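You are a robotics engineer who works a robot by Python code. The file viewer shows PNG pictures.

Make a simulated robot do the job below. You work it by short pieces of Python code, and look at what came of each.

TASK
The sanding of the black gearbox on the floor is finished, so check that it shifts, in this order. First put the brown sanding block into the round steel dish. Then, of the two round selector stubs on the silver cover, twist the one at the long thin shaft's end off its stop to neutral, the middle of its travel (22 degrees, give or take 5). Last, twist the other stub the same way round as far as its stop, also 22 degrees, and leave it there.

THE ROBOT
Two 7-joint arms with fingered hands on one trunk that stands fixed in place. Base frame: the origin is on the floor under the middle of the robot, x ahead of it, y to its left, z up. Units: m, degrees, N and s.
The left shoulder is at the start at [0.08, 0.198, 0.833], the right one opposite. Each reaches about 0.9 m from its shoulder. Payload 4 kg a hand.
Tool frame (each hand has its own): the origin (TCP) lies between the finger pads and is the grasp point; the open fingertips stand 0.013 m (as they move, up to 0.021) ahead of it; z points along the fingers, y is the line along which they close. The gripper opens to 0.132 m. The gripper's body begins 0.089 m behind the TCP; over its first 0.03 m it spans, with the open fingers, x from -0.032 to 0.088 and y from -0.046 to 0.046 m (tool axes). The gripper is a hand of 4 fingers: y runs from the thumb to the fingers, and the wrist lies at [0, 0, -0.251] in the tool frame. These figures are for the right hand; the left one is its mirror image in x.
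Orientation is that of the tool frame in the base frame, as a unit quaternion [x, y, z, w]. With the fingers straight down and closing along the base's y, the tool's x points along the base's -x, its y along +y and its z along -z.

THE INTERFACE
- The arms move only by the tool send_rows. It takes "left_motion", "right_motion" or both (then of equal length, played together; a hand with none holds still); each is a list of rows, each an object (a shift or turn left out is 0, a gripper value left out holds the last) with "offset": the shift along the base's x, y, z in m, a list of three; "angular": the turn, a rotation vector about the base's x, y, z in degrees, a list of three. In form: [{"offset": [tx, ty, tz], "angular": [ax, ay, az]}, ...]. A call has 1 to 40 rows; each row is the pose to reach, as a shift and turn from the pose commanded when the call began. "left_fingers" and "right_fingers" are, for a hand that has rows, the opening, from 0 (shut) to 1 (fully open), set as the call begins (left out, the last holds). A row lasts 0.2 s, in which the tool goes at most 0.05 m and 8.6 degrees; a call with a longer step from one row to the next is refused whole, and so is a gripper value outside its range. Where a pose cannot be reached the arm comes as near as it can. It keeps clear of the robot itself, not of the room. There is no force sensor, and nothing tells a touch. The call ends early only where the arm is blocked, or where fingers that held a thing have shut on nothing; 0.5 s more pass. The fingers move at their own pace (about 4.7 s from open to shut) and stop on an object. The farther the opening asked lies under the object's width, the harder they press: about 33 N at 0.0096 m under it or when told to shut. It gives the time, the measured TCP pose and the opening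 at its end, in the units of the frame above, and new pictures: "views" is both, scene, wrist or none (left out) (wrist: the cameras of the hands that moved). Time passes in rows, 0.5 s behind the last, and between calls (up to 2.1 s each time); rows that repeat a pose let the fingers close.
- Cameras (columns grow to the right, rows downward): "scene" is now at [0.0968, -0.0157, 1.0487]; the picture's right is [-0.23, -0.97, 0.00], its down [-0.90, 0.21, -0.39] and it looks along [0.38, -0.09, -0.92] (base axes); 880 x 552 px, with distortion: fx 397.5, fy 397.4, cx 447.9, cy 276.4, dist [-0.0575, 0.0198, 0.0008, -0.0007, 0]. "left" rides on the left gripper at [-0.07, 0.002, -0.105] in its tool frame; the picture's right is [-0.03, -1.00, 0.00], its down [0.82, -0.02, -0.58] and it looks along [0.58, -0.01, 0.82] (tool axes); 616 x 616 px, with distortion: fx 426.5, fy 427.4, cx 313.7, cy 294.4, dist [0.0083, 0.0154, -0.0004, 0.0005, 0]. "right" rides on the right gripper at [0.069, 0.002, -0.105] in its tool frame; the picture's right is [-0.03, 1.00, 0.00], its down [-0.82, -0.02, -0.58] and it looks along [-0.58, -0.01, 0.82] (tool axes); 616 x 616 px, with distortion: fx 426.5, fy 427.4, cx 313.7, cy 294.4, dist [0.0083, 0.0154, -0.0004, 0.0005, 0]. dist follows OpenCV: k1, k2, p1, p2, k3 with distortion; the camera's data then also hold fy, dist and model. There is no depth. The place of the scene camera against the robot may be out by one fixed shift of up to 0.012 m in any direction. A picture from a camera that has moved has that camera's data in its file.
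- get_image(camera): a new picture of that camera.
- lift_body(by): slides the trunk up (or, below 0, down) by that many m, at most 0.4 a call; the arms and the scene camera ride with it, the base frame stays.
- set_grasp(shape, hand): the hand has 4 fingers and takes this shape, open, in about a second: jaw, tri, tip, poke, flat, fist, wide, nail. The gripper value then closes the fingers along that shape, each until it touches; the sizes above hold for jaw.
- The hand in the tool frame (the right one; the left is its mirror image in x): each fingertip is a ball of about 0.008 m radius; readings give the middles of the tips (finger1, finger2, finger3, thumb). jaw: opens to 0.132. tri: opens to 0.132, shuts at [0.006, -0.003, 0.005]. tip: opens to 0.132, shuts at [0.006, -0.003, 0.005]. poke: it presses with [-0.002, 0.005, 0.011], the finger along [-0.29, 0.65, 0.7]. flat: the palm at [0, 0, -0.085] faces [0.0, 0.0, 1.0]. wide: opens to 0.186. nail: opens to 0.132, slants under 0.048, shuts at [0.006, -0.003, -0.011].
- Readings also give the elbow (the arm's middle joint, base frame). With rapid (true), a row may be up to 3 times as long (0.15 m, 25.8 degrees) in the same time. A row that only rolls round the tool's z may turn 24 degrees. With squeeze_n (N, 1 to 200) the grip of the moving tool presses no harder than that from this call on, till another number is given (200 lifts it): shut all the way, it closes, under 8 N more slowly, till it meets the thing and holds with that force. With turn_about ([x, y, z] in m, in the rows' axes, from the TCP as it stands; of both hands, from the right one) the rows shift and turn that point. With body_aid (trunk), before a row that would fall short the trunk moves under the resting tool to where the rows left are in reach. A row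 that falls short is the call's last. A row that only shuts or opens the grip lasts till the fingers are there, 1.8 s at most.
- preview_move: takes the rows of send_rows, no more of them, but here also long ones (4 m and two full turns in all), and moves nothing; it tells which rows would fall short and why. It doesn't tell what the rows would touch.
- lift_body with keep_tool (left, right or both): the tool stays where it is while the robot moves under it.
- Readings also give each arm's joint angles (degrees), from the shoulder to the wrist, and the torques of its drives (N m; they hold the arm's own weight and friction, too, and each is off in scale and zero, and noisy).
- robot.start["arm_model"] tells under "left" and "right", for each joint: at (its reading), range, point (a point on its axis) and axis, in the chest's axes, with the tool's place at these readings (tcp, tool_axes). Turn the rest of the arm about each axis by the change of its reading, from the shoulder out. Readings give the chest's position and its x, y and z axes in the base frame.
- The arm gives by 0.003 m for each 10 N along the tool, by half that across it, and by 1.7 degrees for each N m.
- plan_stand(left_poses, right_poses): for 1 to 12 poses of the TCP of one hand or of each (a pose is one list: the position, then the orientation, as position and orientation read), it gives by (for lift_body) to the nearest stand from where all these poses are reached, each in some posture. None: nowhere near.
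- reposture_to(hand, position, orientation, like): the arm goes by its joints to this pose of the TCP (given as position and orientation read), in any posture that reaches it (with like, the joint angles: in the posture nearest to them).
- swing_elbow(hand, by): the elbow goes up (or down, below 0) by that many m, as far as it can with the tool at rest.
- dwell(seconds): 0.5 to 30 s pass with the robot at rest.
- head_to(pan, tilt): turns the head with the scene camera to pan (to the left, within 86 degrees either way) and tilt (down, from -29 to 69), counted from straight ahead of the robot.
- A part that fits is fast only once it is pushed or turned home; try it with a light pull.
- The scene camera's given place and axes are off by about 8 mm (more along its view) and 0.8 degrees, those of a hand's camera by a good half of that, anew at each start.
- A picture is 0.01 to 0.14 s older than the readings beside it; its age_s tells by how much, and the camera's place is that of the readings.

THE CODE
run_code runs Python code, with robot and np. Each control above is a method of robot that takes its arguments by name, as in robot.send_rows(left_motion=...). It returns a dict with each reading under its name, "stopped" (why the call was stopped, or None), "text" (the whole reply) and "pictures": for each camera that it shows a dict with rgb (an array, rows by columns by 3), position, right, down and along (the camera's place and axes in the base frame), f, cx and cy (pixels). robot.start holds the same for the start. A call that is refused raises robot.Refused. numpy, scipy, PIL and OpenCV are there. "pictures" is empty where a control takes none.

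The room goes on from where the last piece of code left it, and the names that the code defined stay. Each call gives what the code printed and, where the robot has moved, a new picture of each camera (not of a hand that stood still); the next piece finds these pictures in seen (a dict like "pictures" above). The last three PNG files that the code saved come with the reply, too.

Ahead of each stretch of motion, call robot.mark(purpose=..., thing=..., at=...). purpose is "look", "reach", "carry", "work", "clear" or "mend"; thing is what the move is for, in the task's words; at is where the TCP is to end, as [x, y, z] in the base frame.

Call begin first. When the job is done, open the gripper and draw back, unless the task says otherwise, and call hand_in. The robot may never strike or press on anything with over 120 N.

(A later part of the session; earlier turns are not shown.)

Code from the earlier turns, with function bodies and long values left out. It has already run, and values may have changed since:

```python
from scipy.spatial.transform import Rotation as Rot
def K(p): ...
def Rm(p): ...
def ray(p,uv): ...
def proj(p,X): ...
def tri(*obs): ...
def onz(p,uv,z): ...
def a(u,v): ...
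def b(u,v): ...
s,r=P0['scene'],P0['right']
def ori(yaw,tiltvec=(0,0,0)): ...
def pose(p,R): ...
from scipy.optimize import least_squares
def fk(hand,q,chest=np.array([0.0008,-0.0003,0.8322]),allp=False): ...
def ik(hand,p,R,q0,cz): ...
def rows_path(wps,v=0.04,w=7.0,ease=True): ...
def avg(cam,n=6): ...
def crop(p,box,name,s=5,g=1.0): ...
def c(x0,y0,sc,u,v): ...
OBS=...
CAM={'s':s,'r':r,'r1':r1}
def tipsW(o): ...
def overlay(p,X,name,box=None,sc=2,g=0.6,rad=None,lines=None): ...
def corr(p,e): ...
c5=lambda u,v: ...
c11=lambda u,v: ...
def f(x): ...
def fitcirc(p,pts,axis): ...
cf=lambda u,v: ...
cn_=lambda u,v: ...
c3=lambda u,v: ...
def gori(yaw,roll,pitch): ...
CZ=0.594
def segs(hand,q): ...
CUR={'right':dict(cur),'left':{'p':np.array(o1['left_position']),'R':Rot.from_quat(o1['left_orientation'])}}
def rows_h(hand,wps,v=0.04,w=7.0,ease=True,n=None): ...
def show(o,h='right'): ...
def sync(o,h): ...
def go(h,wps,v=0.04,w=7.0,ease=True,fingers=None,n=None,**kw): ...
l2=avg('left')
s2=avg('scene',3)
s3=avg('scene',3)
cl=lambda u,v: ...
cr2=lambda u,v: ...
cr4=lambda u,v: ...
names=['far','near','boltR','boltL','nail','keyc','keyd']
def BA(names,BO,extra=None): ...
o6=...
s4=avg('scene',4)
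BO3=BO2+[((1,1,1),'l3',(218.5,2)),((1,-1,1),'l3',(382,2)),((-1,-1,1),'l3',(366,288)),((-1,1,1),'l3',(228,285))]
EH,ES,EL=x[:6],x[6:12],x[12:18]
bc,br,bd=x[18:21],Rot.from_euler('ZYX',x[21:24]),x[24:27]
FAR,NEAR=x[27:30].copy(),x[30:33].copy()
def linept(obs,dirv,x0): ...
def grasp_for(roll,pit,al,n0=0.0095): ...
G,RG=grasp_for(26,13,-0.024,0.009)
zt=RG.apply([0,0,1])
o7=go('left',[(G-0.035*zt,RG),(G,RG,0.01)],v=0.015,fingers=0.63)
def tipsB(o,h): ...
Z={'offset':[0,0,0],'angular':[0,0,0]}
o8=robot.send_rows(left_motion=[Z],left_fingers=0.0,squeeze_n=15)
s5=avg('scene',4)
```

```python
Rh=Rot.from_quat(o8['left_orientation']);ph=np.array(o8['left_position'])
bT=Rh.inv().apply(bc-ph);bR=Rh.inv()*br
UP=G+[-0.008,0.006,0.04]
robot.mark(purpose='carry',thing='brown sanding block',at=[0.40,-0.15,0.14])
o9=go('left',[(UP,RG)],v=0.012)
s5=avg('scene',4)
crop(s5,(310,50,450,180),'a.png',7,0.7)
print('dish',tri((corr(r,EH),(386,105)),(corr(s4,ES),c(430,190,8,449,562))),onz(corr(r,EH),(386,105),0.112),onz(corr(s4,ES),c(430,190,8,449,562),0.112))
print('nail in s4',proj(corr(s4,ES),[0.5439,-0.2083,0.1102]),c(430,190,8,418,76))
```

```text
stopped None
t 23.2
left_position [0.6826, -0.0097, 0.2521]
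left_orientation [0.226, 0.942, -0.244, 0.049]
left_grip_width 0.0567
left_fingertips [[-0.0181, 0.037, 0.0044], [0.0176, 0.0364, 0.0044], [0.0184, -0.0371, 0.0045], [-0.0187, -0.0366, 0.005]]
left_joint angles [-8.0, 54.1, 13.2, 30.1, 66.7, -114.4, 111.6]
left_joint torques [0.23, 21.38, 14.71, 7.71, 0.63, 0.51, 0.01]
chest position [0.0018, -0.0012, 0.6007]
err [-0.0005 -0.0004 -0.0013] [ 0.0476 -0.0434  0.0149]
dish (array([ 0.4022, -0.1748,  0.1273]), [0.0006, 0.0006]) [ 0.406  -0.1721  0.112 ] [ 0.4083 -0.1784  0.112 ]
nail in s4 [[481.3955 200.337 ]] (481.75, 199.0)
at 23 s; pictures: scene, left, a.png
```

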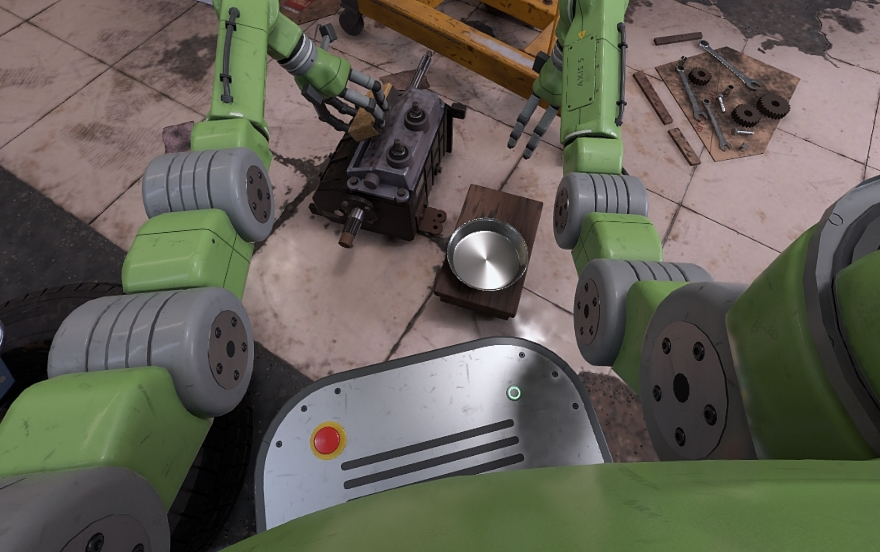

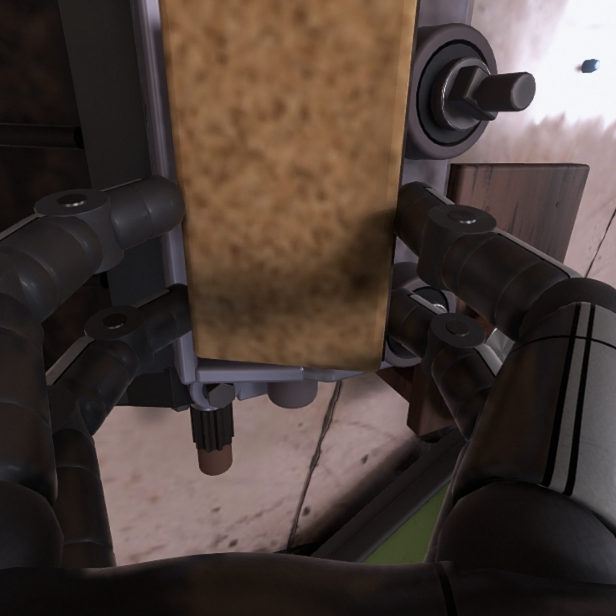

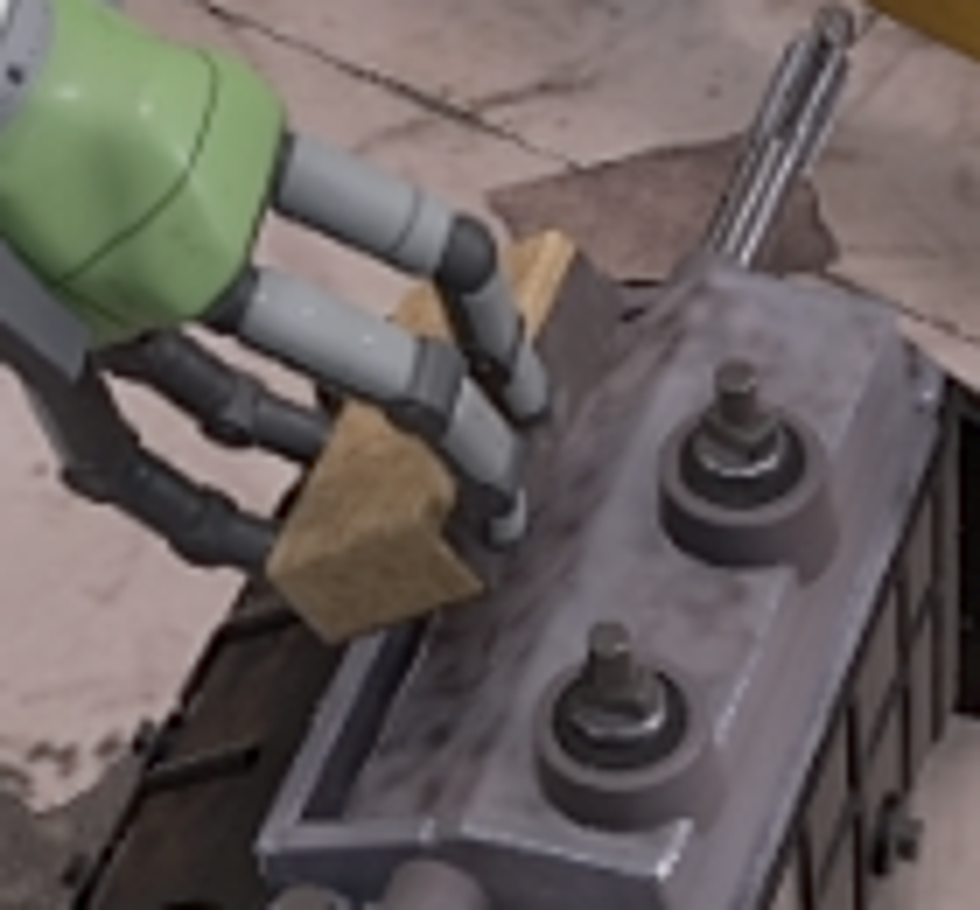

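```python
l5=avg('left',4)
CAM.update(s2=s2,s3=s3,s4=s4,l5=l5)
c7=lambda u,v:c(310,70,7,u,v);c8=lambda u,v:c(430,190,8,u,v)
OBS['far']['s4']=c7(737,240);OBS['near']['s4']=c7(608,499);OBS['boltR']['s4']=c7(638,850);OBS['boltL']['s4']=c7(303,770);OBS['nail']['s4']=c8(418,76)
OBS['dish']={'r':c3(499,317),'s':a(733,982),'s4':c8(449,562)}
OBS['bc2']={'r':c3(27,640),'s4':c8(905,98),'l2':(503.5,130)}
OBS['far']['l5']=(524,90)
names2=names+['dish','bc2']
x=BA(names2,BO3)
EH,ES,EL=x[:6],x[6:12],x[12:18]
D=x[27+21:30+21]
print('rim r',fitcirc(corr(r,EH),[c3(*t) for t in [(244,320),(550,7),(792,270),(490,596),(720,480),(340,110)]],D))
print('rim s4',fitcirc(corr(s4,ES),[c8(*t) for t in [(137,490),(440,222),(786,520),(480,810),(660,298),(230,708)]],D))
print('floor',fitcirc(corr(r,EH),[c3(*t) for t in [(286,315),(530,58),(717,260),(480,526),(650,440),(360,130)]],D))
def circ(cx,z,rad): t=np.linspace(0,2*np.pi,60);return np.c_[cx[0]+rad*np.cos(t),cx[1]+rad*np.sin(t),np.full(60,z)]
rz,rr=fitcirc(corr(r,EH),[c3(*t) for t in [(244,320),(550,7),(792,270),(490,596),(720,480),(340,110)]],D)[0]
overlay(corr(l2,EL),None,'a.png',(370,200,540,380),5,0.6,lines=[circ(D,rz,rr)])
```

```text
cost 33.300460364576736 80
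[[-0.001  -0.0038 -0.0031 -0.0052  0.0048  0.0059]
 [-0.001  -0.003   0.0083  0.005   0.0132  0.0122]
 [ 0.0093  0.0032 -0.0038  0.0002  0.0002  0.0046]]
[[0.0009 0.0016 0.0017 0.0028 0.0023 0.0026]
 [0.004  0.0044 0.0033 0.0042 0.004  0.0046]
 [0.0015 0.0011 0.0014 0.003  0.0031 0.0031]]
block [ 0.7105 -0.032   0.2078] [0.0009 0.0011 0.002 ] [-30.1382  -0.0206 -35.0479] [0.108  0.0606 0.0276]
far [ 0.6896 -0.1045  0.2603] [0.0008 0.0009 0.002 ]
near [ 0.6083 -0.0543  0.2602] [0.001 0.001 0.002]
boltR [ 0.5596 -0.0441  0.179 ] [0.0013 0.0012 0.0022]
boltL [0.6084 0.0405 0.1803] [0.0012 0.0013 0.0021]
nail [ 0.5446 -0.2067  0.1134] [0.0014 0.0013 0.0024]
keyc [ 0.6795 -0.106   0.2456] [0.0008 0.001  0.002 ]
keyd [ 0.6858 -0.1144  0.2454] [0.0008 0.001  0.0021]
dish [ 0.4045 -0.172   0.1244] [0.0019 0.0015 0.0051]
bc2 [ 0.5095 -0.33    0.1108] [0.0016 0.0013 0.0027]
[-0.3 -1.3 -1.  -1.   1.   1.2 -0.1 -0.3  0.9  0.5  1.3  1.2  3.1  1.1
 -1.3  0.   0.   0.9 -1.   0.9 -0.2 -0.4 -0.6  0.5 -0.6  0.2  1.2 -0.5
 -0.7  0.2  0.   0.3 -0.5 -0.2 -0.2  0.2 -0.1  0.3  0.4 -0.   0.5  0.3
  0.7  0.6  0.   0.4  0.1  0.3 -1.   0.8  0.4 -1.1  0.8 -0.7 -0.8 -0.2
 -0.3  0.5 -0.1  0.9 -0.1  0.2  0.2  0.1  1.3  0.2  0.3 -0.3 -0.7 -0.2
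 -3.1  0.4 -0.6 -0.5  2.7 -0.1 -0.3  0.3  0.3 -0.3  0.1 -0.1  0.3 -0.5
 -0.   0.2  0.3 -0.8 -0.1  0.1  0.1 -0.4  0.  -0.3  0.1 -0.   0.9  0.8
  0.5 -0.2  0.5 -0.9 -0.5 -0.8  0.  -0.4  0.1  0.6  0.2  0.3 -0.3  0.4
 -0.1  0.8 -0.2  0.4 -0.2 -0.3 -0.1  0.1 -0.  -0.1 -0.  -0.1  0.4 -0.1
 -0.4 -0.1  0.1  0.1 -0.1  0.7  0.2 -0.2]
rim r (array([0.1553, 0.0749]), np.float64(0.0008))
rim s4 (array([0.1553, 0.0749]), np.float64(0.0009))
floor (array([0.1225, 0.0637]), np.float64(0.0005))
at 23 s; pictures: a.png
```

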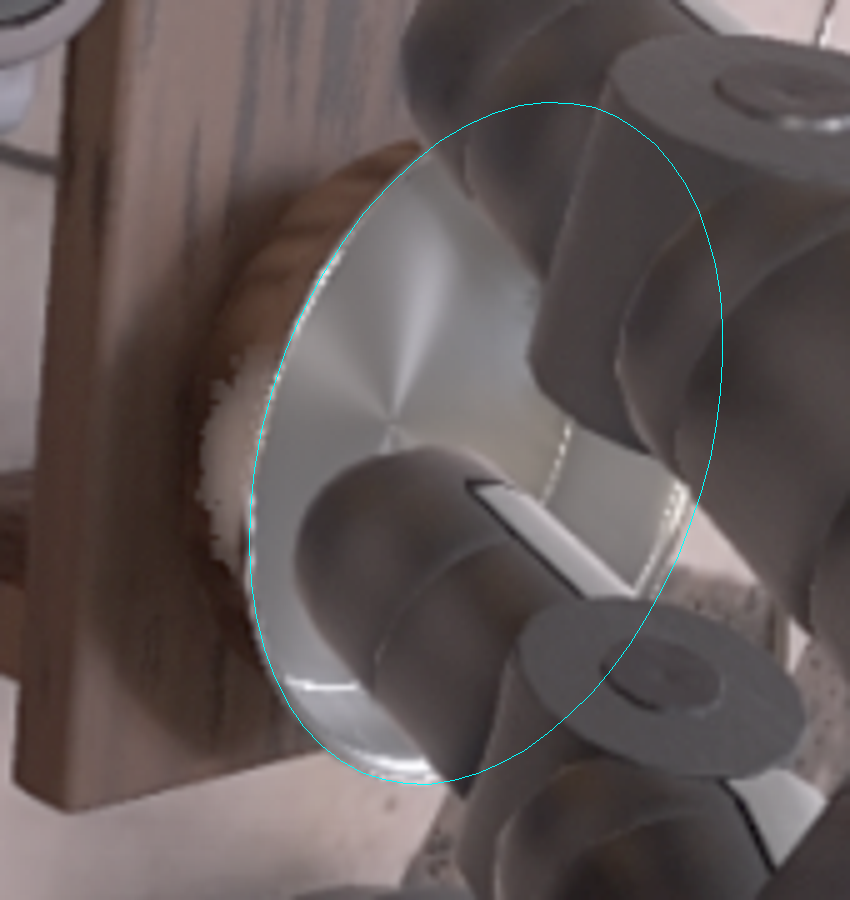

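```python
OBS['dish']['l2']=c(370,200,5,393,428)
def BA2(names,BO,extra=None,verbose=True):
    ks=list(CAM.keys());npt=27+3*len(names)
    def cams(x):
        E={'r':x[:6],'s':x[6:12],'l':x[12:18]}
        return {k:corr(CAM[k],E[k[0]]+x[npt+6*i:npt+6*i+6]) for i,k in enumerate(ks)}
    def f(x):
        C=cams(x)
        res=[x[:3]/0.004,x[3:6]/0.006,x[6:9]/0.009,x[9:12]/0.01,x[12:15]/0.004,x[15:18]/0.006,(x[npt:].reshape(-1,6)/np.array([0.0006]*3+[0.0015]*3)).ravel()]
        bc,br,bd=x[18:21],Rot.from_euler('ZYX',x[21:24]),x[24:27]
        for sg,cn,uv in BO: res.append((proj(C[cn],bc+br.apply(np.array(sg)*bd/2))[0]-uv)/1.5)
        for i,n in enumerate(names):
            for cn,uv in OBS[n].items(): res.append((proj(C[cn],x[27+3*i:30+3*i])[0]-uv)/0.6)
        if extra: res.append(extra(x,C))
        return np.concatenate(res)
    x0=np.r_[np.zeros(18),0.71,-0.03,0.21,np.radians([-31,0,-35]),0.11,0.06,0.03,np.concatenate([tri(*[(CAM[k],uv) for k,uv in OBS[n].items()])[0] for n in names]),np.zeros(6*len(ks))]
    o=least_squares(f,x0,x_scale=0.01);x=o.x;sd=np.sqrt(np.diag(np.linalg.inv(o.jac.T@o.jac)))
    print('cost',o.cost,len(o.fun)-len(x),'max',np.abs(o.fun).max());print(x[:18].reshape(3,6));print(sd[:18].reshape(3,6))
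    print('block',x[18:21],sd[18:21],np.degrees(x[21:24]),x[24:27])
    PT={}
    for i,n in enumerate(names): print(n,x[27+3*i:30+3*i],sd[27+3*i:30+3*i]);PT[n]=x[27+3*i:30+3*i].copy()
    return x,PT,cams(x)
x,PT,CC=BA2(names2,BO3)
EH,ES,EL=x[:6],x[6:12],x[12:18];bc,br,bd=x[18:21],Rot.from_euler('ZYX',x[21:24]),x[24:27]
bT=Rh.inv().apply(bc-ph);bR=Rh.inv()*br
D=PT['dish']
def hand_for(pb,yaw):
    R=Rot.from_euler('z',yaw,degrees=True)*bR.inv();return np.array(pb)-R.apply(bT),R
HOV,RD=hand_for(D+[0,0,0.014+0.045],-62);PL,_=hand_for(D+[0,0,0.014],-62)
def sl(Ra,Rb,f): return Rot.from_rotvec(f*(Rb*Ra.inv()).as_rotvec())*Ra
path=[((0.655,0.01,0.285),sl(RG,RD,0.08)),((0.60,0.025,0.295),sl(RG,RD,0.25)),((0.52,0.0,0.28),sl(RG,RD,0.5)),((0.44,-0.075,0.245),sl(RG,RD,0.8)),(HOV+[0.004,0.01,0.02],RD),(HOV,RD,0.02)]
print(HOV,PL)
print(robot.preview_move(left_motion=rows_h('left',path+[(PL,RD,0.015)]))['text'])
q=np.array(o9['left_joint angles']);A=segs('right',np.array(o9['right_joint angles']))
for w in path+[(PL,RD)]:
    o=ik('left',np.array(w[0]),w[1],q,CZ);q=o[0];B=segs('left',q);camp=np.array(w[0])+w[1].apply([-0.09,0,-0.11])
    print(o,np.linalg.norm(A[:,None]-B[None],axis=2).min().round(3),np.linalg.norm(A-camp,axis=1).min().round(3))
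```

```text
cost 20.178646089076494 82 max 1.8697881232501106
[[-0.0012 -0.0051 -0.0014 -0.0033  0.0041  0.0028]
 [ 0.0018 -0.0034  0.0093  0.0027  0.011   0.0096]
 [ 0.0075  0.0026 -0.0014 -0.001   0.0036  0.0007]]
[[0.0015 0.0024 0.0025 0.0035 0.0031 0.0034]
 [0.0047 0.0052 0.004  0.0055 0.0051 0.0043]
 [0.0021 0.0018 0.0022 0.0038 0.0039 0.0038]]
block [ 0.7102 -0.0318  0.2041] [0.0013 0.0016 0.003 ] [-29.8448   0.143  -35.2076] [0.1082 0.0608 0.0276]
far [ 0.6895 -0.1049  0.2572] [0.0013 0.0014 0.0029]
near [ 0.6078 -0.0544  0.2575] [0.0015 0.0016 0.0028]
boltR [ 0.5587 -0.0444  0.1764] [0.0017 0.0018 0.003 ]
boltL [0.6075 0.0406 0.1769] [0.0017 0.0019 0.003 ]
nail [ 0.5439 -0.207   0.1111] [0.0018 0.0017 0.0033]
keyc [ 0.6795 -0.1064  0.2422] [0.0013 0.0015 0.0029]
keyd [ 0.6858 -0.1147  0.2421] [0.0013 0.0015 0.0029]
dish [ 0.4034 -0.1726  0.1234] [0.0022 0.0019 0.0033]
bc2 [ 0.5092 -0.3305  0.1086] [0.002  0.0018 0.0036]
[ 0.392  -0.1523  0.1919] [ 0.392  -0.1523  0.1469]
every row is in reach
left fingertips at the last pose, as now bent (base frame): [[0.434, -0.152, 0.151], [0.418, -0.121, 0.143], [0.354, -0.154, 0.132], [0.37, -0.185, 0.14]]
(array([  -7.3,   40.7,   31. ,   36.2,   74.3, -129.7,  121.7]), np.float64(0.0), np.float64(0.0)) 0.356 0.391
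(array([  -8.3,   21.3,   50.5,   45.3,   80.2, -143.2,  128.2]), np.float64(0.0), np.float64(0.0)) 0.37 0.375
(array([ -16.5,   -0.3,   62. ,   62.2,   78.1, -150. ,  130.8]), np.float64(0.0), np.float64(0.0)) 0.333 0.305
(array([ -35.4,   -9.4,   56. ,   78.9,   60.7, -144.4,  128.2]), np.float64(0.0), np.float64(0.0)) 0.238 0.181
(array([ -50.3,   -6.1,   47.6,   79.9,   44.5, -135.5,  125.2]), np.float64(0.0), np.float64(0.0)) 0.154 0.098
(array([ -51.6,   -5. ,   44.1,   79.3,   41. , -130.7,  123.5]), np.float64(0.0), np.float64(0.0)) 0.145 0.1
(array([ -51.6,   -4.7,   38. ,   78.8,   34.9, -120.6,  118. ]), np.float64(0.0), np.float64(0.0)) 0.147 0.135
at 23 s; pictures: scene
```

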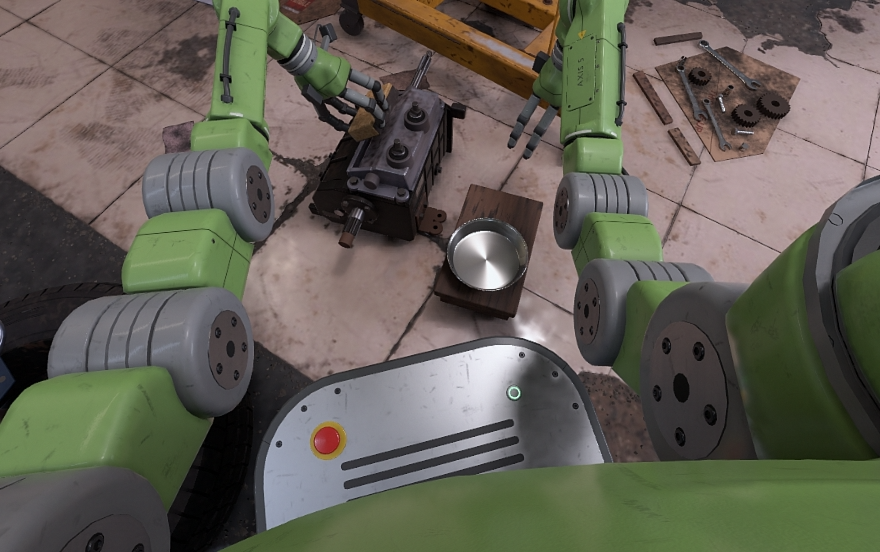

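```python
L5=CC['l5'];R9=Rot.from_quat(o9['left_orientation']);p9=np.array(o9['left_position'])
def ontool(p,uv,xx,R_=R9,p_=p9):
    o,d=ray(p,uv);o=R_.inv().apply(o-p_);d=R_.inv().apply(d);return o+d*(xx-o[0])/d[0]
for uv,xx in [((71,200),-0.028),((462,215),-0.028),((114,322),0.008),((459,328),0.008),((158,206),-0.018),((421,212),-0.018),((0,268),-0.018),((560,310),-0.018),((55,405),0.018),((515,420),0.018)]: print(uv,ontool(L5,uv,xx))
S5=corr(s5,ES);c7b=lambda u,v:c(310,50,7,u,v)
for uv in [(500,525),(497,480),(425,380),(222,305)]: print('scene',ontool(S5,c7b(*uv),0.018))
overlay(L5,tipsB(o9,'left'),'a.png',(0,130,616,480),2,0.45,rad=0.008)
```

```text
(71, 200) [-0.028   0.0512 -0.0122]
(462, 215) [-0.028  -0.041  -0.0156]
(114, 322) [ 0.008   0.0495 -0.0133]
(459, 328) [ 0.008  -0.049  -0.0134]
(158, 206) [-0.018   0.0385  0.008 ]
(421, 212) [-0.018  -0.038   0.0079]
(0, 268) [-0.018   0.0628 -0.0269]
(560, 310) [-0.018  -0.0566 -0.0387]
(55, 405) [ 0.018   0.0587 -0.0347]
(515, 420) [ 0.018  -0.0586 -0.0376]
scene [ 0.018  -0.0388  0.0044]
scene [ 0.018  -0.051  -0.0126]
scene [ 0.018  -0.0593 -0.0517]
scene [ 0.018  -0.0281 -0.0889]
at 23 s; pictures: a.png
```

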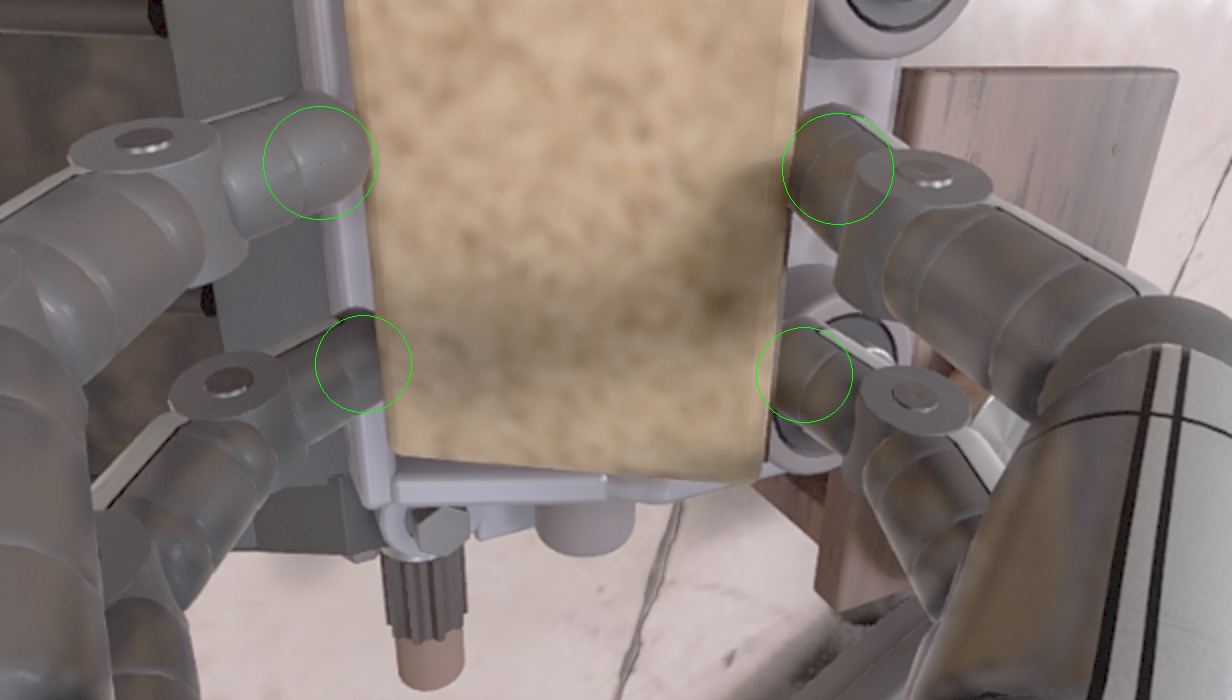

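```python
from scipy.optimize import minimize
FP=[];FRd=[]
for sx in(-1,1):
  for sy in(-1,1):
    ch=np.array([[sx*.018,sy*.0415,.005],[sx*.018,sy*.053,-.013],[sx*.018,sy*.061,-.047]])
    FP+=list(np.linspace(ch[0],ch[1],8))+list(np.linspace(ch[1],ch[2],12));FRd+=[.008]*8+[.009]*12
FP=bR.inv().apply(np.array(FP)-bT);FRd=np.array(FRd)
BC=np.array([[sx*.0535,sy*.030,-.0138] for sx in(-1,1) for sy in(-1,1)])
def wall(X):
    q=np.c_[np.hypot(X[:,0],X[:,1]),X[:,2]];a0=np.array([.0637,0]);a1=np.array([.0735,.032]);d=a1-a0
    t=np.clip((q-a0)@d/(d@d),0,1);e=q-(a0+t[:,None]*d);sg=np.where((e@np.array([-d[1],d[0]])>0)|(t>=1),1,-1)
    return np.linalg.norm(e,axis=1)*sg
def clr(y,ro,pi):
    R=Rot.from_euler('xy',[ro,pi],degrees=True);B=R.apply(BC);t=np.array([y[0],y[1],-B[:,2].min()])
    return wall(B+t).min(),(wall(R.apply(FP)+t)-FRd).min(),t,(B+t)[:,2].max()
for ro,pi in [(0,0),(-3,0),(-5,0),(0,3),(-3,2),(-4,3),(-5,4)]:
    o=minimize(lambda y:-min(clr(y/1000,ro,pi)[:2])*1000,[1,1],method='Nelder-Mead',options={'initial_simplex':[[0,0],[3,0],[0,3]]});print(ro,pi,[np.round(t,4) for t in clr(o.x/1000,ro,pi)])
for yaw in (-30,-45,-62,-75,-90,-105):
    p_,R_=hand_for(D+[0,0,0.014+0.05],yaw)
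    o=ik('left',p_,R_,q,CZ);B=segs('left',o[0]);camp=p_+R_.apply([-0.09,0,-0.11])
    print(yaw,o,np.linalg.norm(A[:,None]-B[None],axis=2).min().round(3),np.linalg.norm(A-camp,axis=1).min().round(3))
```

```text
0 0 [np.float64(-0.003), np.float64(-0.003), array([0.0016, 0.0079, 0.0138]), np.float64(0.0)]
-3 0 [np.float64(-0.0018), np.float64(-0.0018), array([0.0023, 0.0051, 0.0154]), np.float64(0.0031)]
-5 0 [np.float64(-0.0012), np.float64(-0.0012), array([0.0032, 0.003 , 0.0164]), np.float64(0.0052)]
0 3 [np.float64(-0.0011), np.float64(-0.0011), array([0.    , 0.0078, 0.0166]), np.float64(0.0056)]
-3 2 [np.float64(-0.0006), np.float64(-0.0006), array([0.0013, 0.0053, 0.0172]), np.float64(0.0069)]
-4 3 [np.float64(0.0004), np.float64(0.0004), array([0.0011, 0.0046, 0.0186]), np.float64(0.0098)]
-5 4 [np.float64(0.0013), np.float64(0.0013), array([0.001 , 0.0039, 0.0201]), np.float64(0.0127)]
-30 (array([ -57.2,   -2.7,   50.7,   67.1,   36.7, -136.2,  161.9]), np.float64(0.0), np.float64(0.0)) 0.102 0.108
-45 (array([ -55. ,   -4.6,   48.3,   73.6,   38.1, -133.6,  143.9]), np.float64(0.0), np.float64(0.0)) 0.122 0.102
-62 (array([ -51.6,   -5.5,   45.8,   78.5,   41.4, -131.4,  123.9]), np.float64(0.0), np.float64(0.0)) 0.144 0.097
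-75 (array([ -48.8,   -5.1,   44.1,   80.5,   45.3, -130.7,  109.1]), np.float64(0.0), np.float64(0.0)) 0.158 0.095
-90 (array([ -45.5,   -3.4,   42.1,   81. ,   50.8, -131.2,   93.2]), np.float64(0.0), np.float64(0.0)) 0.17 0.096
-105 (array([ -42.6,   -0.5,   40. ,   79.9,   56.9, -133.2,   78.4]), np.float64(0.0), np.float64(0.0)) 0.18 0.098
at 23 s; pictures: none, as the robot has not moved
```

```python
def place_pose(D,yaw=-80,ro=-4,pi=3,t=(0.0011,0.0046,0.0186)):
    Rz=Rot.from_euler('z',yaw,degrees=True);Rb=Rz*Rot.from_euler('xy',[ro,pi],degrees=True)
    R=Rb*bR.inv();return D+Rz.apply(t)-R.apply(bT),R
PL,RD=place_pose(D);HOV=PL+[0,0,0.045]
path=[((0.655,0.015,0.283),sl(RG,RD,0.06)),((0.60,0.035,0.293),sl(RG,RD,0.22)),((0.52,0.015,0.283),sl(RG,RD,0.47)),((0.44,-0.065,0.245),sl(RG,RD,0.8)),(HOV+[0.004,0.012,0.016],RD),(HOV,RD,0.02)]
rows=rows_h('left',path,v=0.035,w=6)
# clearance of the block and tips to the stubs
gs=np.array([[i,j,k] for i in np.linspace(-.054,.054,7) for j in np.linspace(-.047,.047,7) for k in(-.014,.014)]);gs=bR.apply(gs)+bT
st=np.array([PT[n]-[0,0,h] for n in('far','near') for h in(0,.015,.03)])
print([round(np.linalg.norm((CUR['left']['p']+w['offset']+(Rot.from_rotvec(np.radians(w['angular']))*CUR['left']['R']).apply(gs))[:,None]-st[None],axis=2).min(),3) for w in rows])
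pv=robot.preview_move(left_motion=rows)['text'];print(pv)
if pv.startswith('every row is in reach'):
    robot.mark(purpose='carry',thing='brown sanding block',at=PL.tolist())
    o10=go('left',path,v=0.035,w=6)
    l6=avg('left',4);s6=avg('scene',3)
    overlay(corr(l6,EL),None,'a.png',None,2,0.7,lines=[circ(D,D[2]+0.032,0.075),circ(D,D[2],0.0637)])
```

```text
[np.float64(0.031), np.float64(0.045), np.float64(0.041), np.float64(0.034), np.float64(0.02), np.float64(0.027), np.float64(0.028), np.float64(0.05), np.float64(0.086), np.float64(0.117), np.float64(0.139), np.float64(0.157), np.float64(0.169), np.float64(0.174)]
every row is in reach
left fingertips at the last pose, as now bent (base frame): [[0.444, -0.163, 0.199], [0.438, -0.128, 0.192], [0.366, -0.14, 0.186], [0.373, -0.175, 0.192]]
stopped None
t 26.5
left_position [0.4046, -0.1501, 0.1971]
left_orientation [0.647, 0.756, -0.026, 0.094]
left_grip_width 0.0567
left_fingertips [[-0.0181, 0.037, 0.0044], [0.0181, 0.0351, 0.0054], [0.0184, -0.0371, 0.0045], [-0.0187, -0.0366, 0.005]]
left_joint angles [-46.1, 2.0, 38.0, 78.6, 53.7, -137.1, 107.7]
left_joint torques [0.51, 12.07, 13.2, 8.1, 0.03, 0.31, 0.05]
chest position [0.002, -0.0008, 0.6043]
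err [ 0.0002  0.0003 -0.0006] [-0.1492  0.38   -0.1864]
at 26 s; pictures: scene, left, a.png
```

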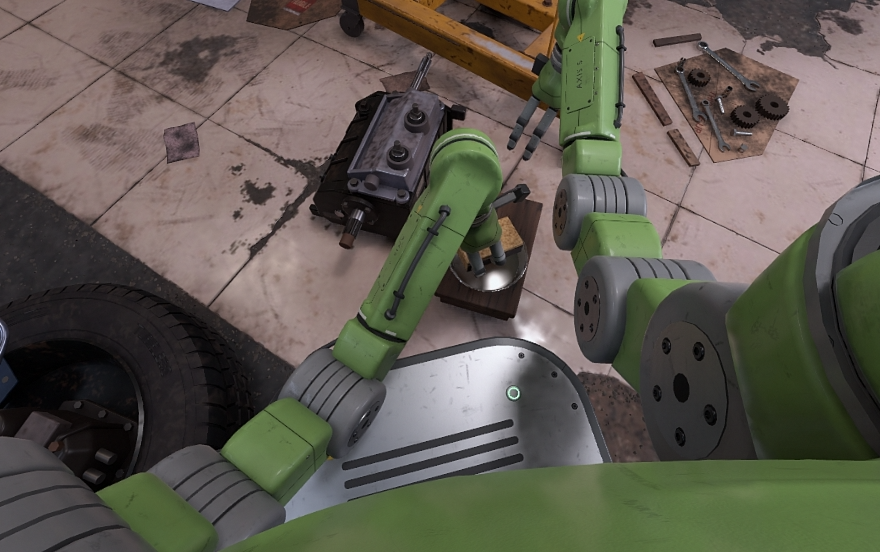

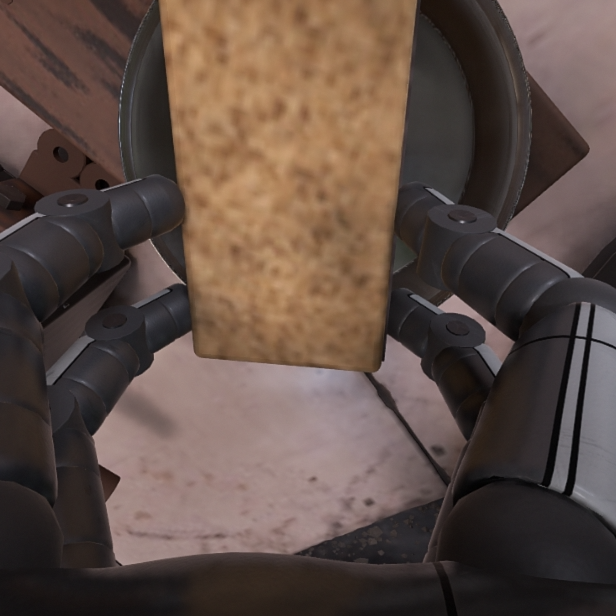

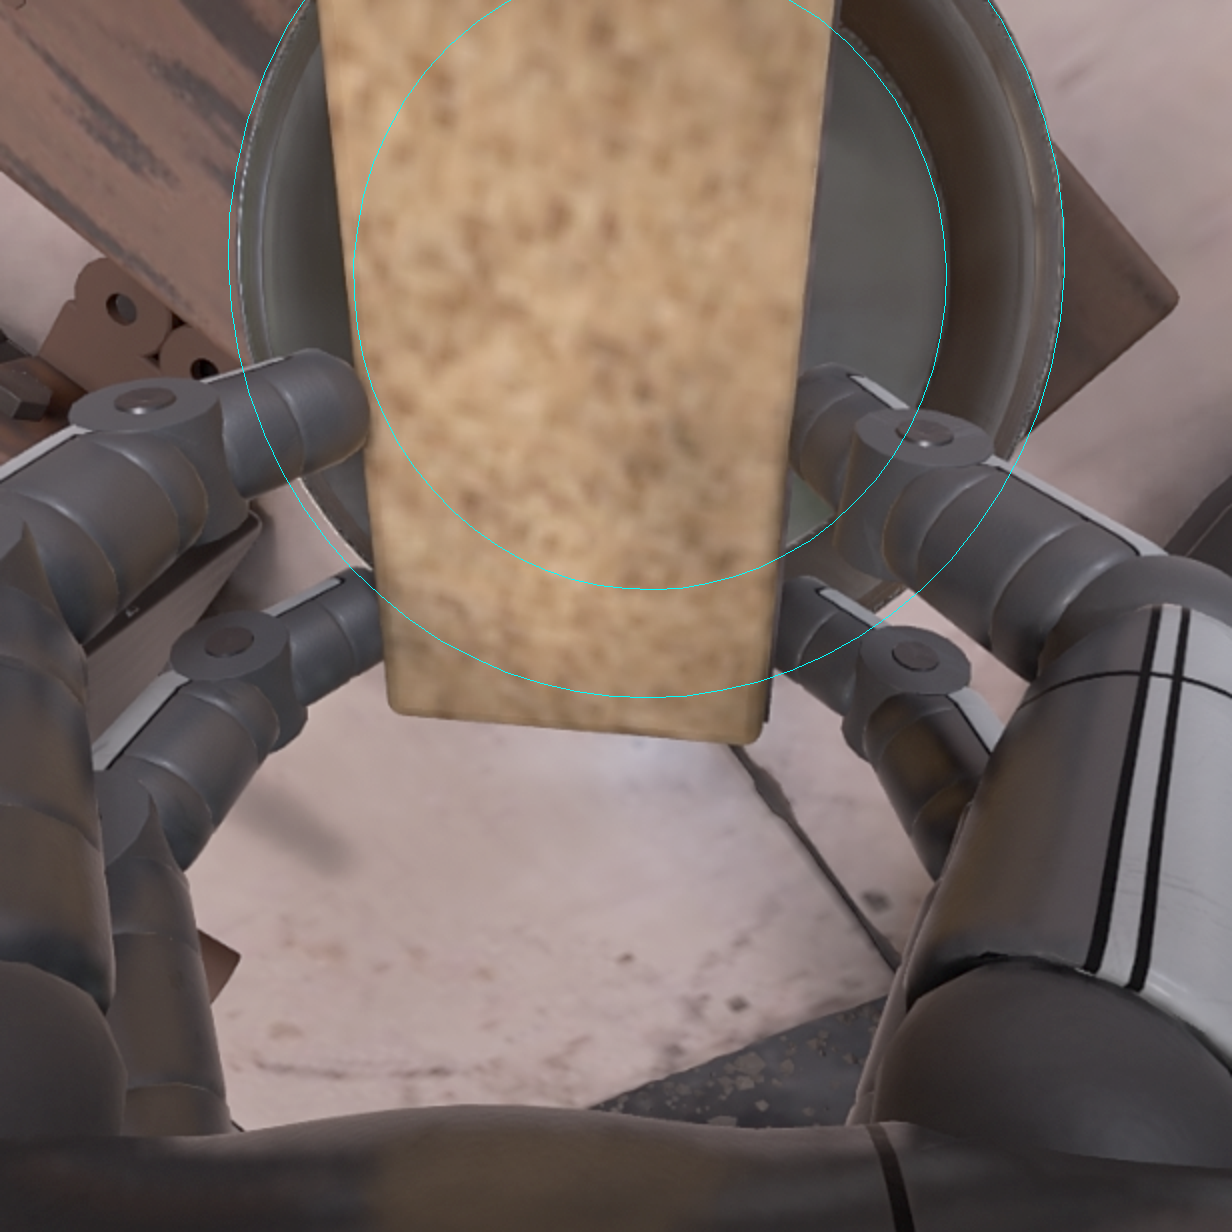

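```python
L6=corr(l6,EL)
pts=[c(0,0,2,*t) for t in [(238,230),(310,0),(301,480),(365,570),(886,607),(1031,430),(1064,260),(987,0)]]
o=least_squares(lambda y:[np.linalg.norm(onz(L6,uv,y[2])[:2]-y[:2])-0.075 for uv in pts],D+[0,0,0.032],x_scale=0.001);print(o.x,o.fun,D)
D2=o.x-[0,0,0.032]
assert np.linalg.norm(D2-D)<0.006
PL,RD=place_pose(D2);PL=PL+[0,0,0.0015]
robot.mark(purpose='carry',thing='brown sanding block',at=PL.tolist())
o11=go('left',[(PL+[0,0,0.02],RD),(PL,RD,0.007)],v=0.014)
l7=avg('left',3);s7=avg('scene',3)
overlay(corr(l7,EL),None,'a.png',None,2,0.7,lines=[circ(D2,D2[2]+0.032,0.075),circ(D2,D2[2],0.0637)])
crop(s7,(430,190,550,320),'c.png',8,0.8)
```

```text
[ 0.403  -0.1736  0.1528] [ 0.      0.0001 -0.0005  0.0005 -0.0006  0.0007  0.0001 -0.0004] [ 0.4034 -0.1726  0.1234]
stopped None
t 27.8
left_position [0.4033, -0.1522, 0.1566]
left_orientation [0.647, 0.755, -0.027, 0.099]
left_grip_width 0.0575
left_fingertips [[-0.0179, 0.0364, 0.004], [0.0178, 0.0353, 0.0045], [0.0189, -0.0388, 0.0054], [-0.0178, -0.0372, 0.0053]]
left_joint angles [-46.3, 2.1, 31.9, 78.9, 46.6, -126.4, 100.3]
left_joint torques [1.54, 8.95, 8.16, 4.63, -0.87, 0.22, 0.24]
chest position [0.0012, -0.0005, 0.6045]
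err [-0.0006 -0.0009  0.005 ] [-0.6089  0.0094 -0.2585]
at 28 s; pictures: scene, left, a.png, c.png
```

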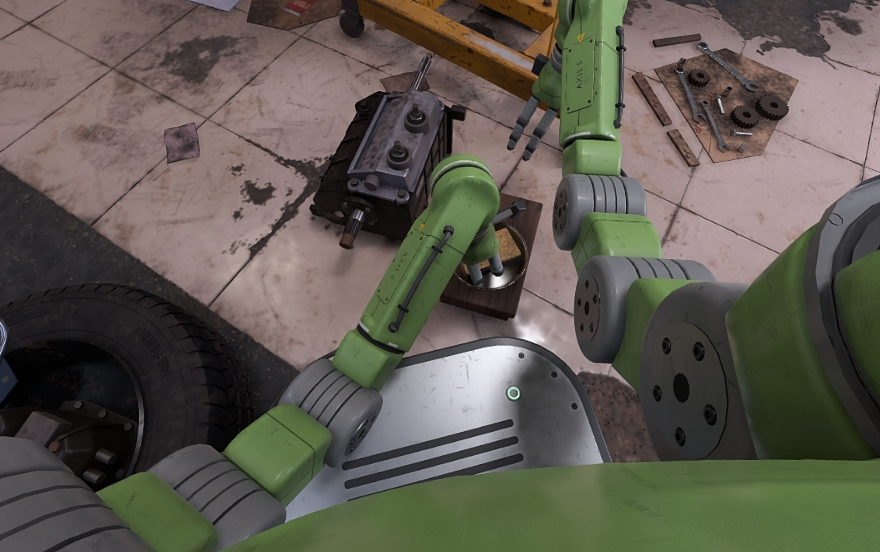

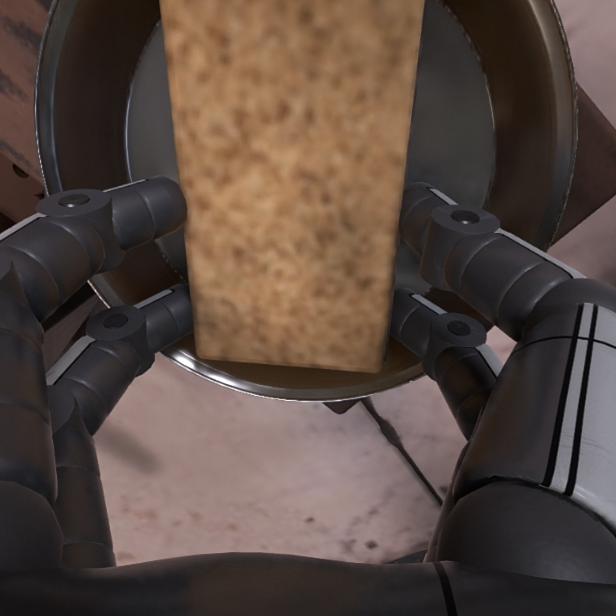

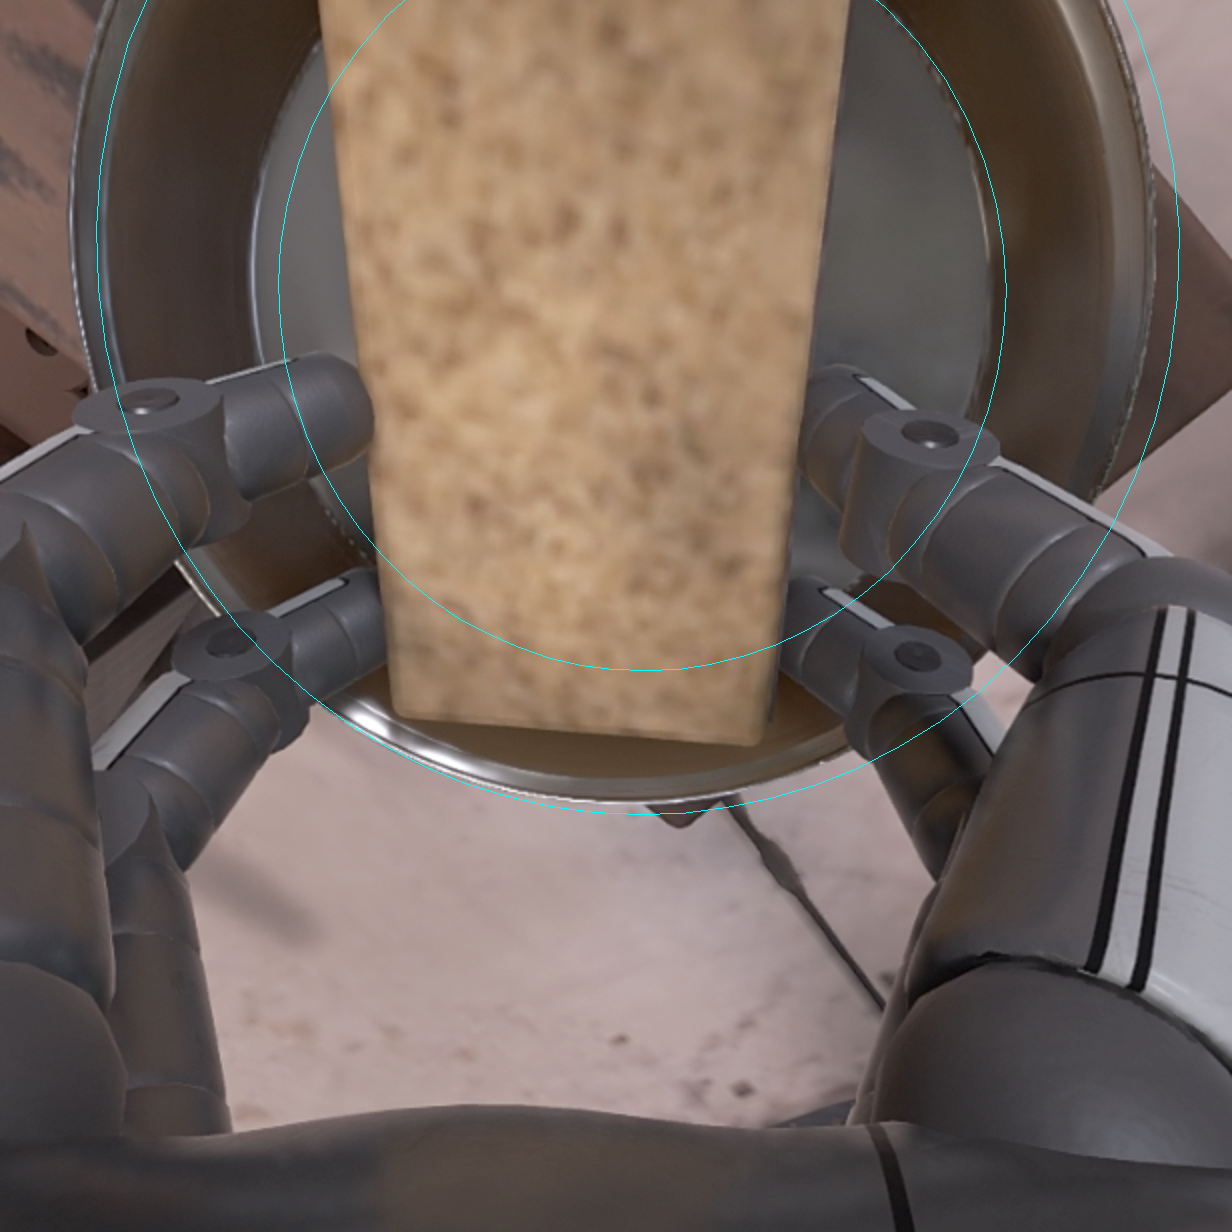

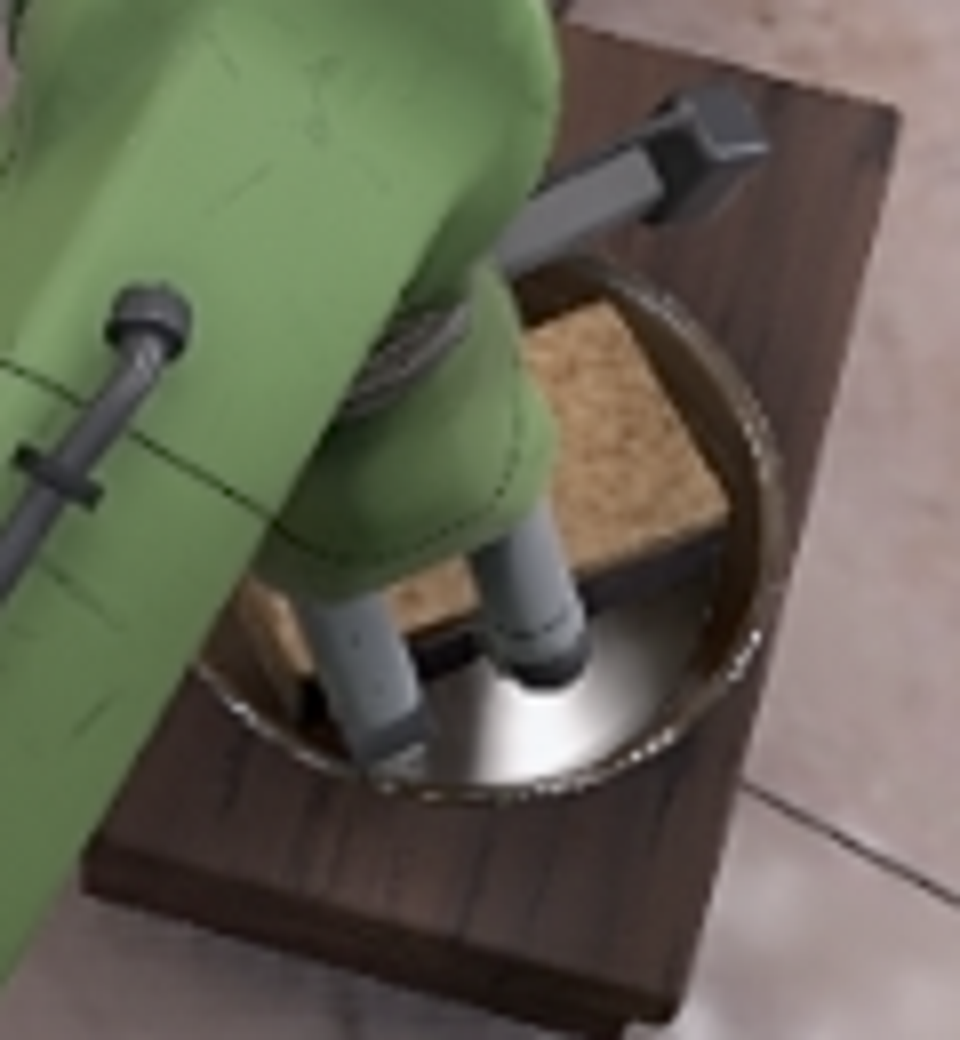

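```python
robot.mark(purpose='clear',thing='brown sanding block',at=(PL+[0,0.005,0.065]).tolist())
offs=[[0,0,0.005],[0,0,0.0055],[0,0,0.006],[0,0,0.010],[0,0,0.02],[0,0,0.035],[0,0.002,0.052],[0,0.005,0.065]]
o12=robot.send_rows(left_motion=[{'offset':t} for t in offs],left_fingers=0.54);show(o12,'left')
if o12['stopped']: sync(o12,'left')
else: CUR['left']['p']=CUR['left']['p']+offs[-1]
s8=avg('scene',3);crop(s8,(430,190,550,320),'c.png',8,0.8)
```

```text
stopped None
t 29.9
left_position [0.4042, -0.1458, 0.2161]
left_orientation [0.647, 0.757, -0.023, 0.094]
left_grip_width 0.0716
left_fingertips [[-0.0178, 0.043, 0.0049], [0.0177, 0.0427, 0.0053], [0.0175, -0.0437, 0.0049], [-0.018, -0.0438, 0.0055]]
left_joint angles [-45.9, 0.1, 43.4, 77.0, 56.3, -141.0, 110.2]
left_joint torques [0.12, 12.52, 12.61, 7.41, 0.1, 0.07, 0.08]
chest position [0.0013, -0.0001, 0.605]
at 30 s; pictures: scene, left, c.png
```

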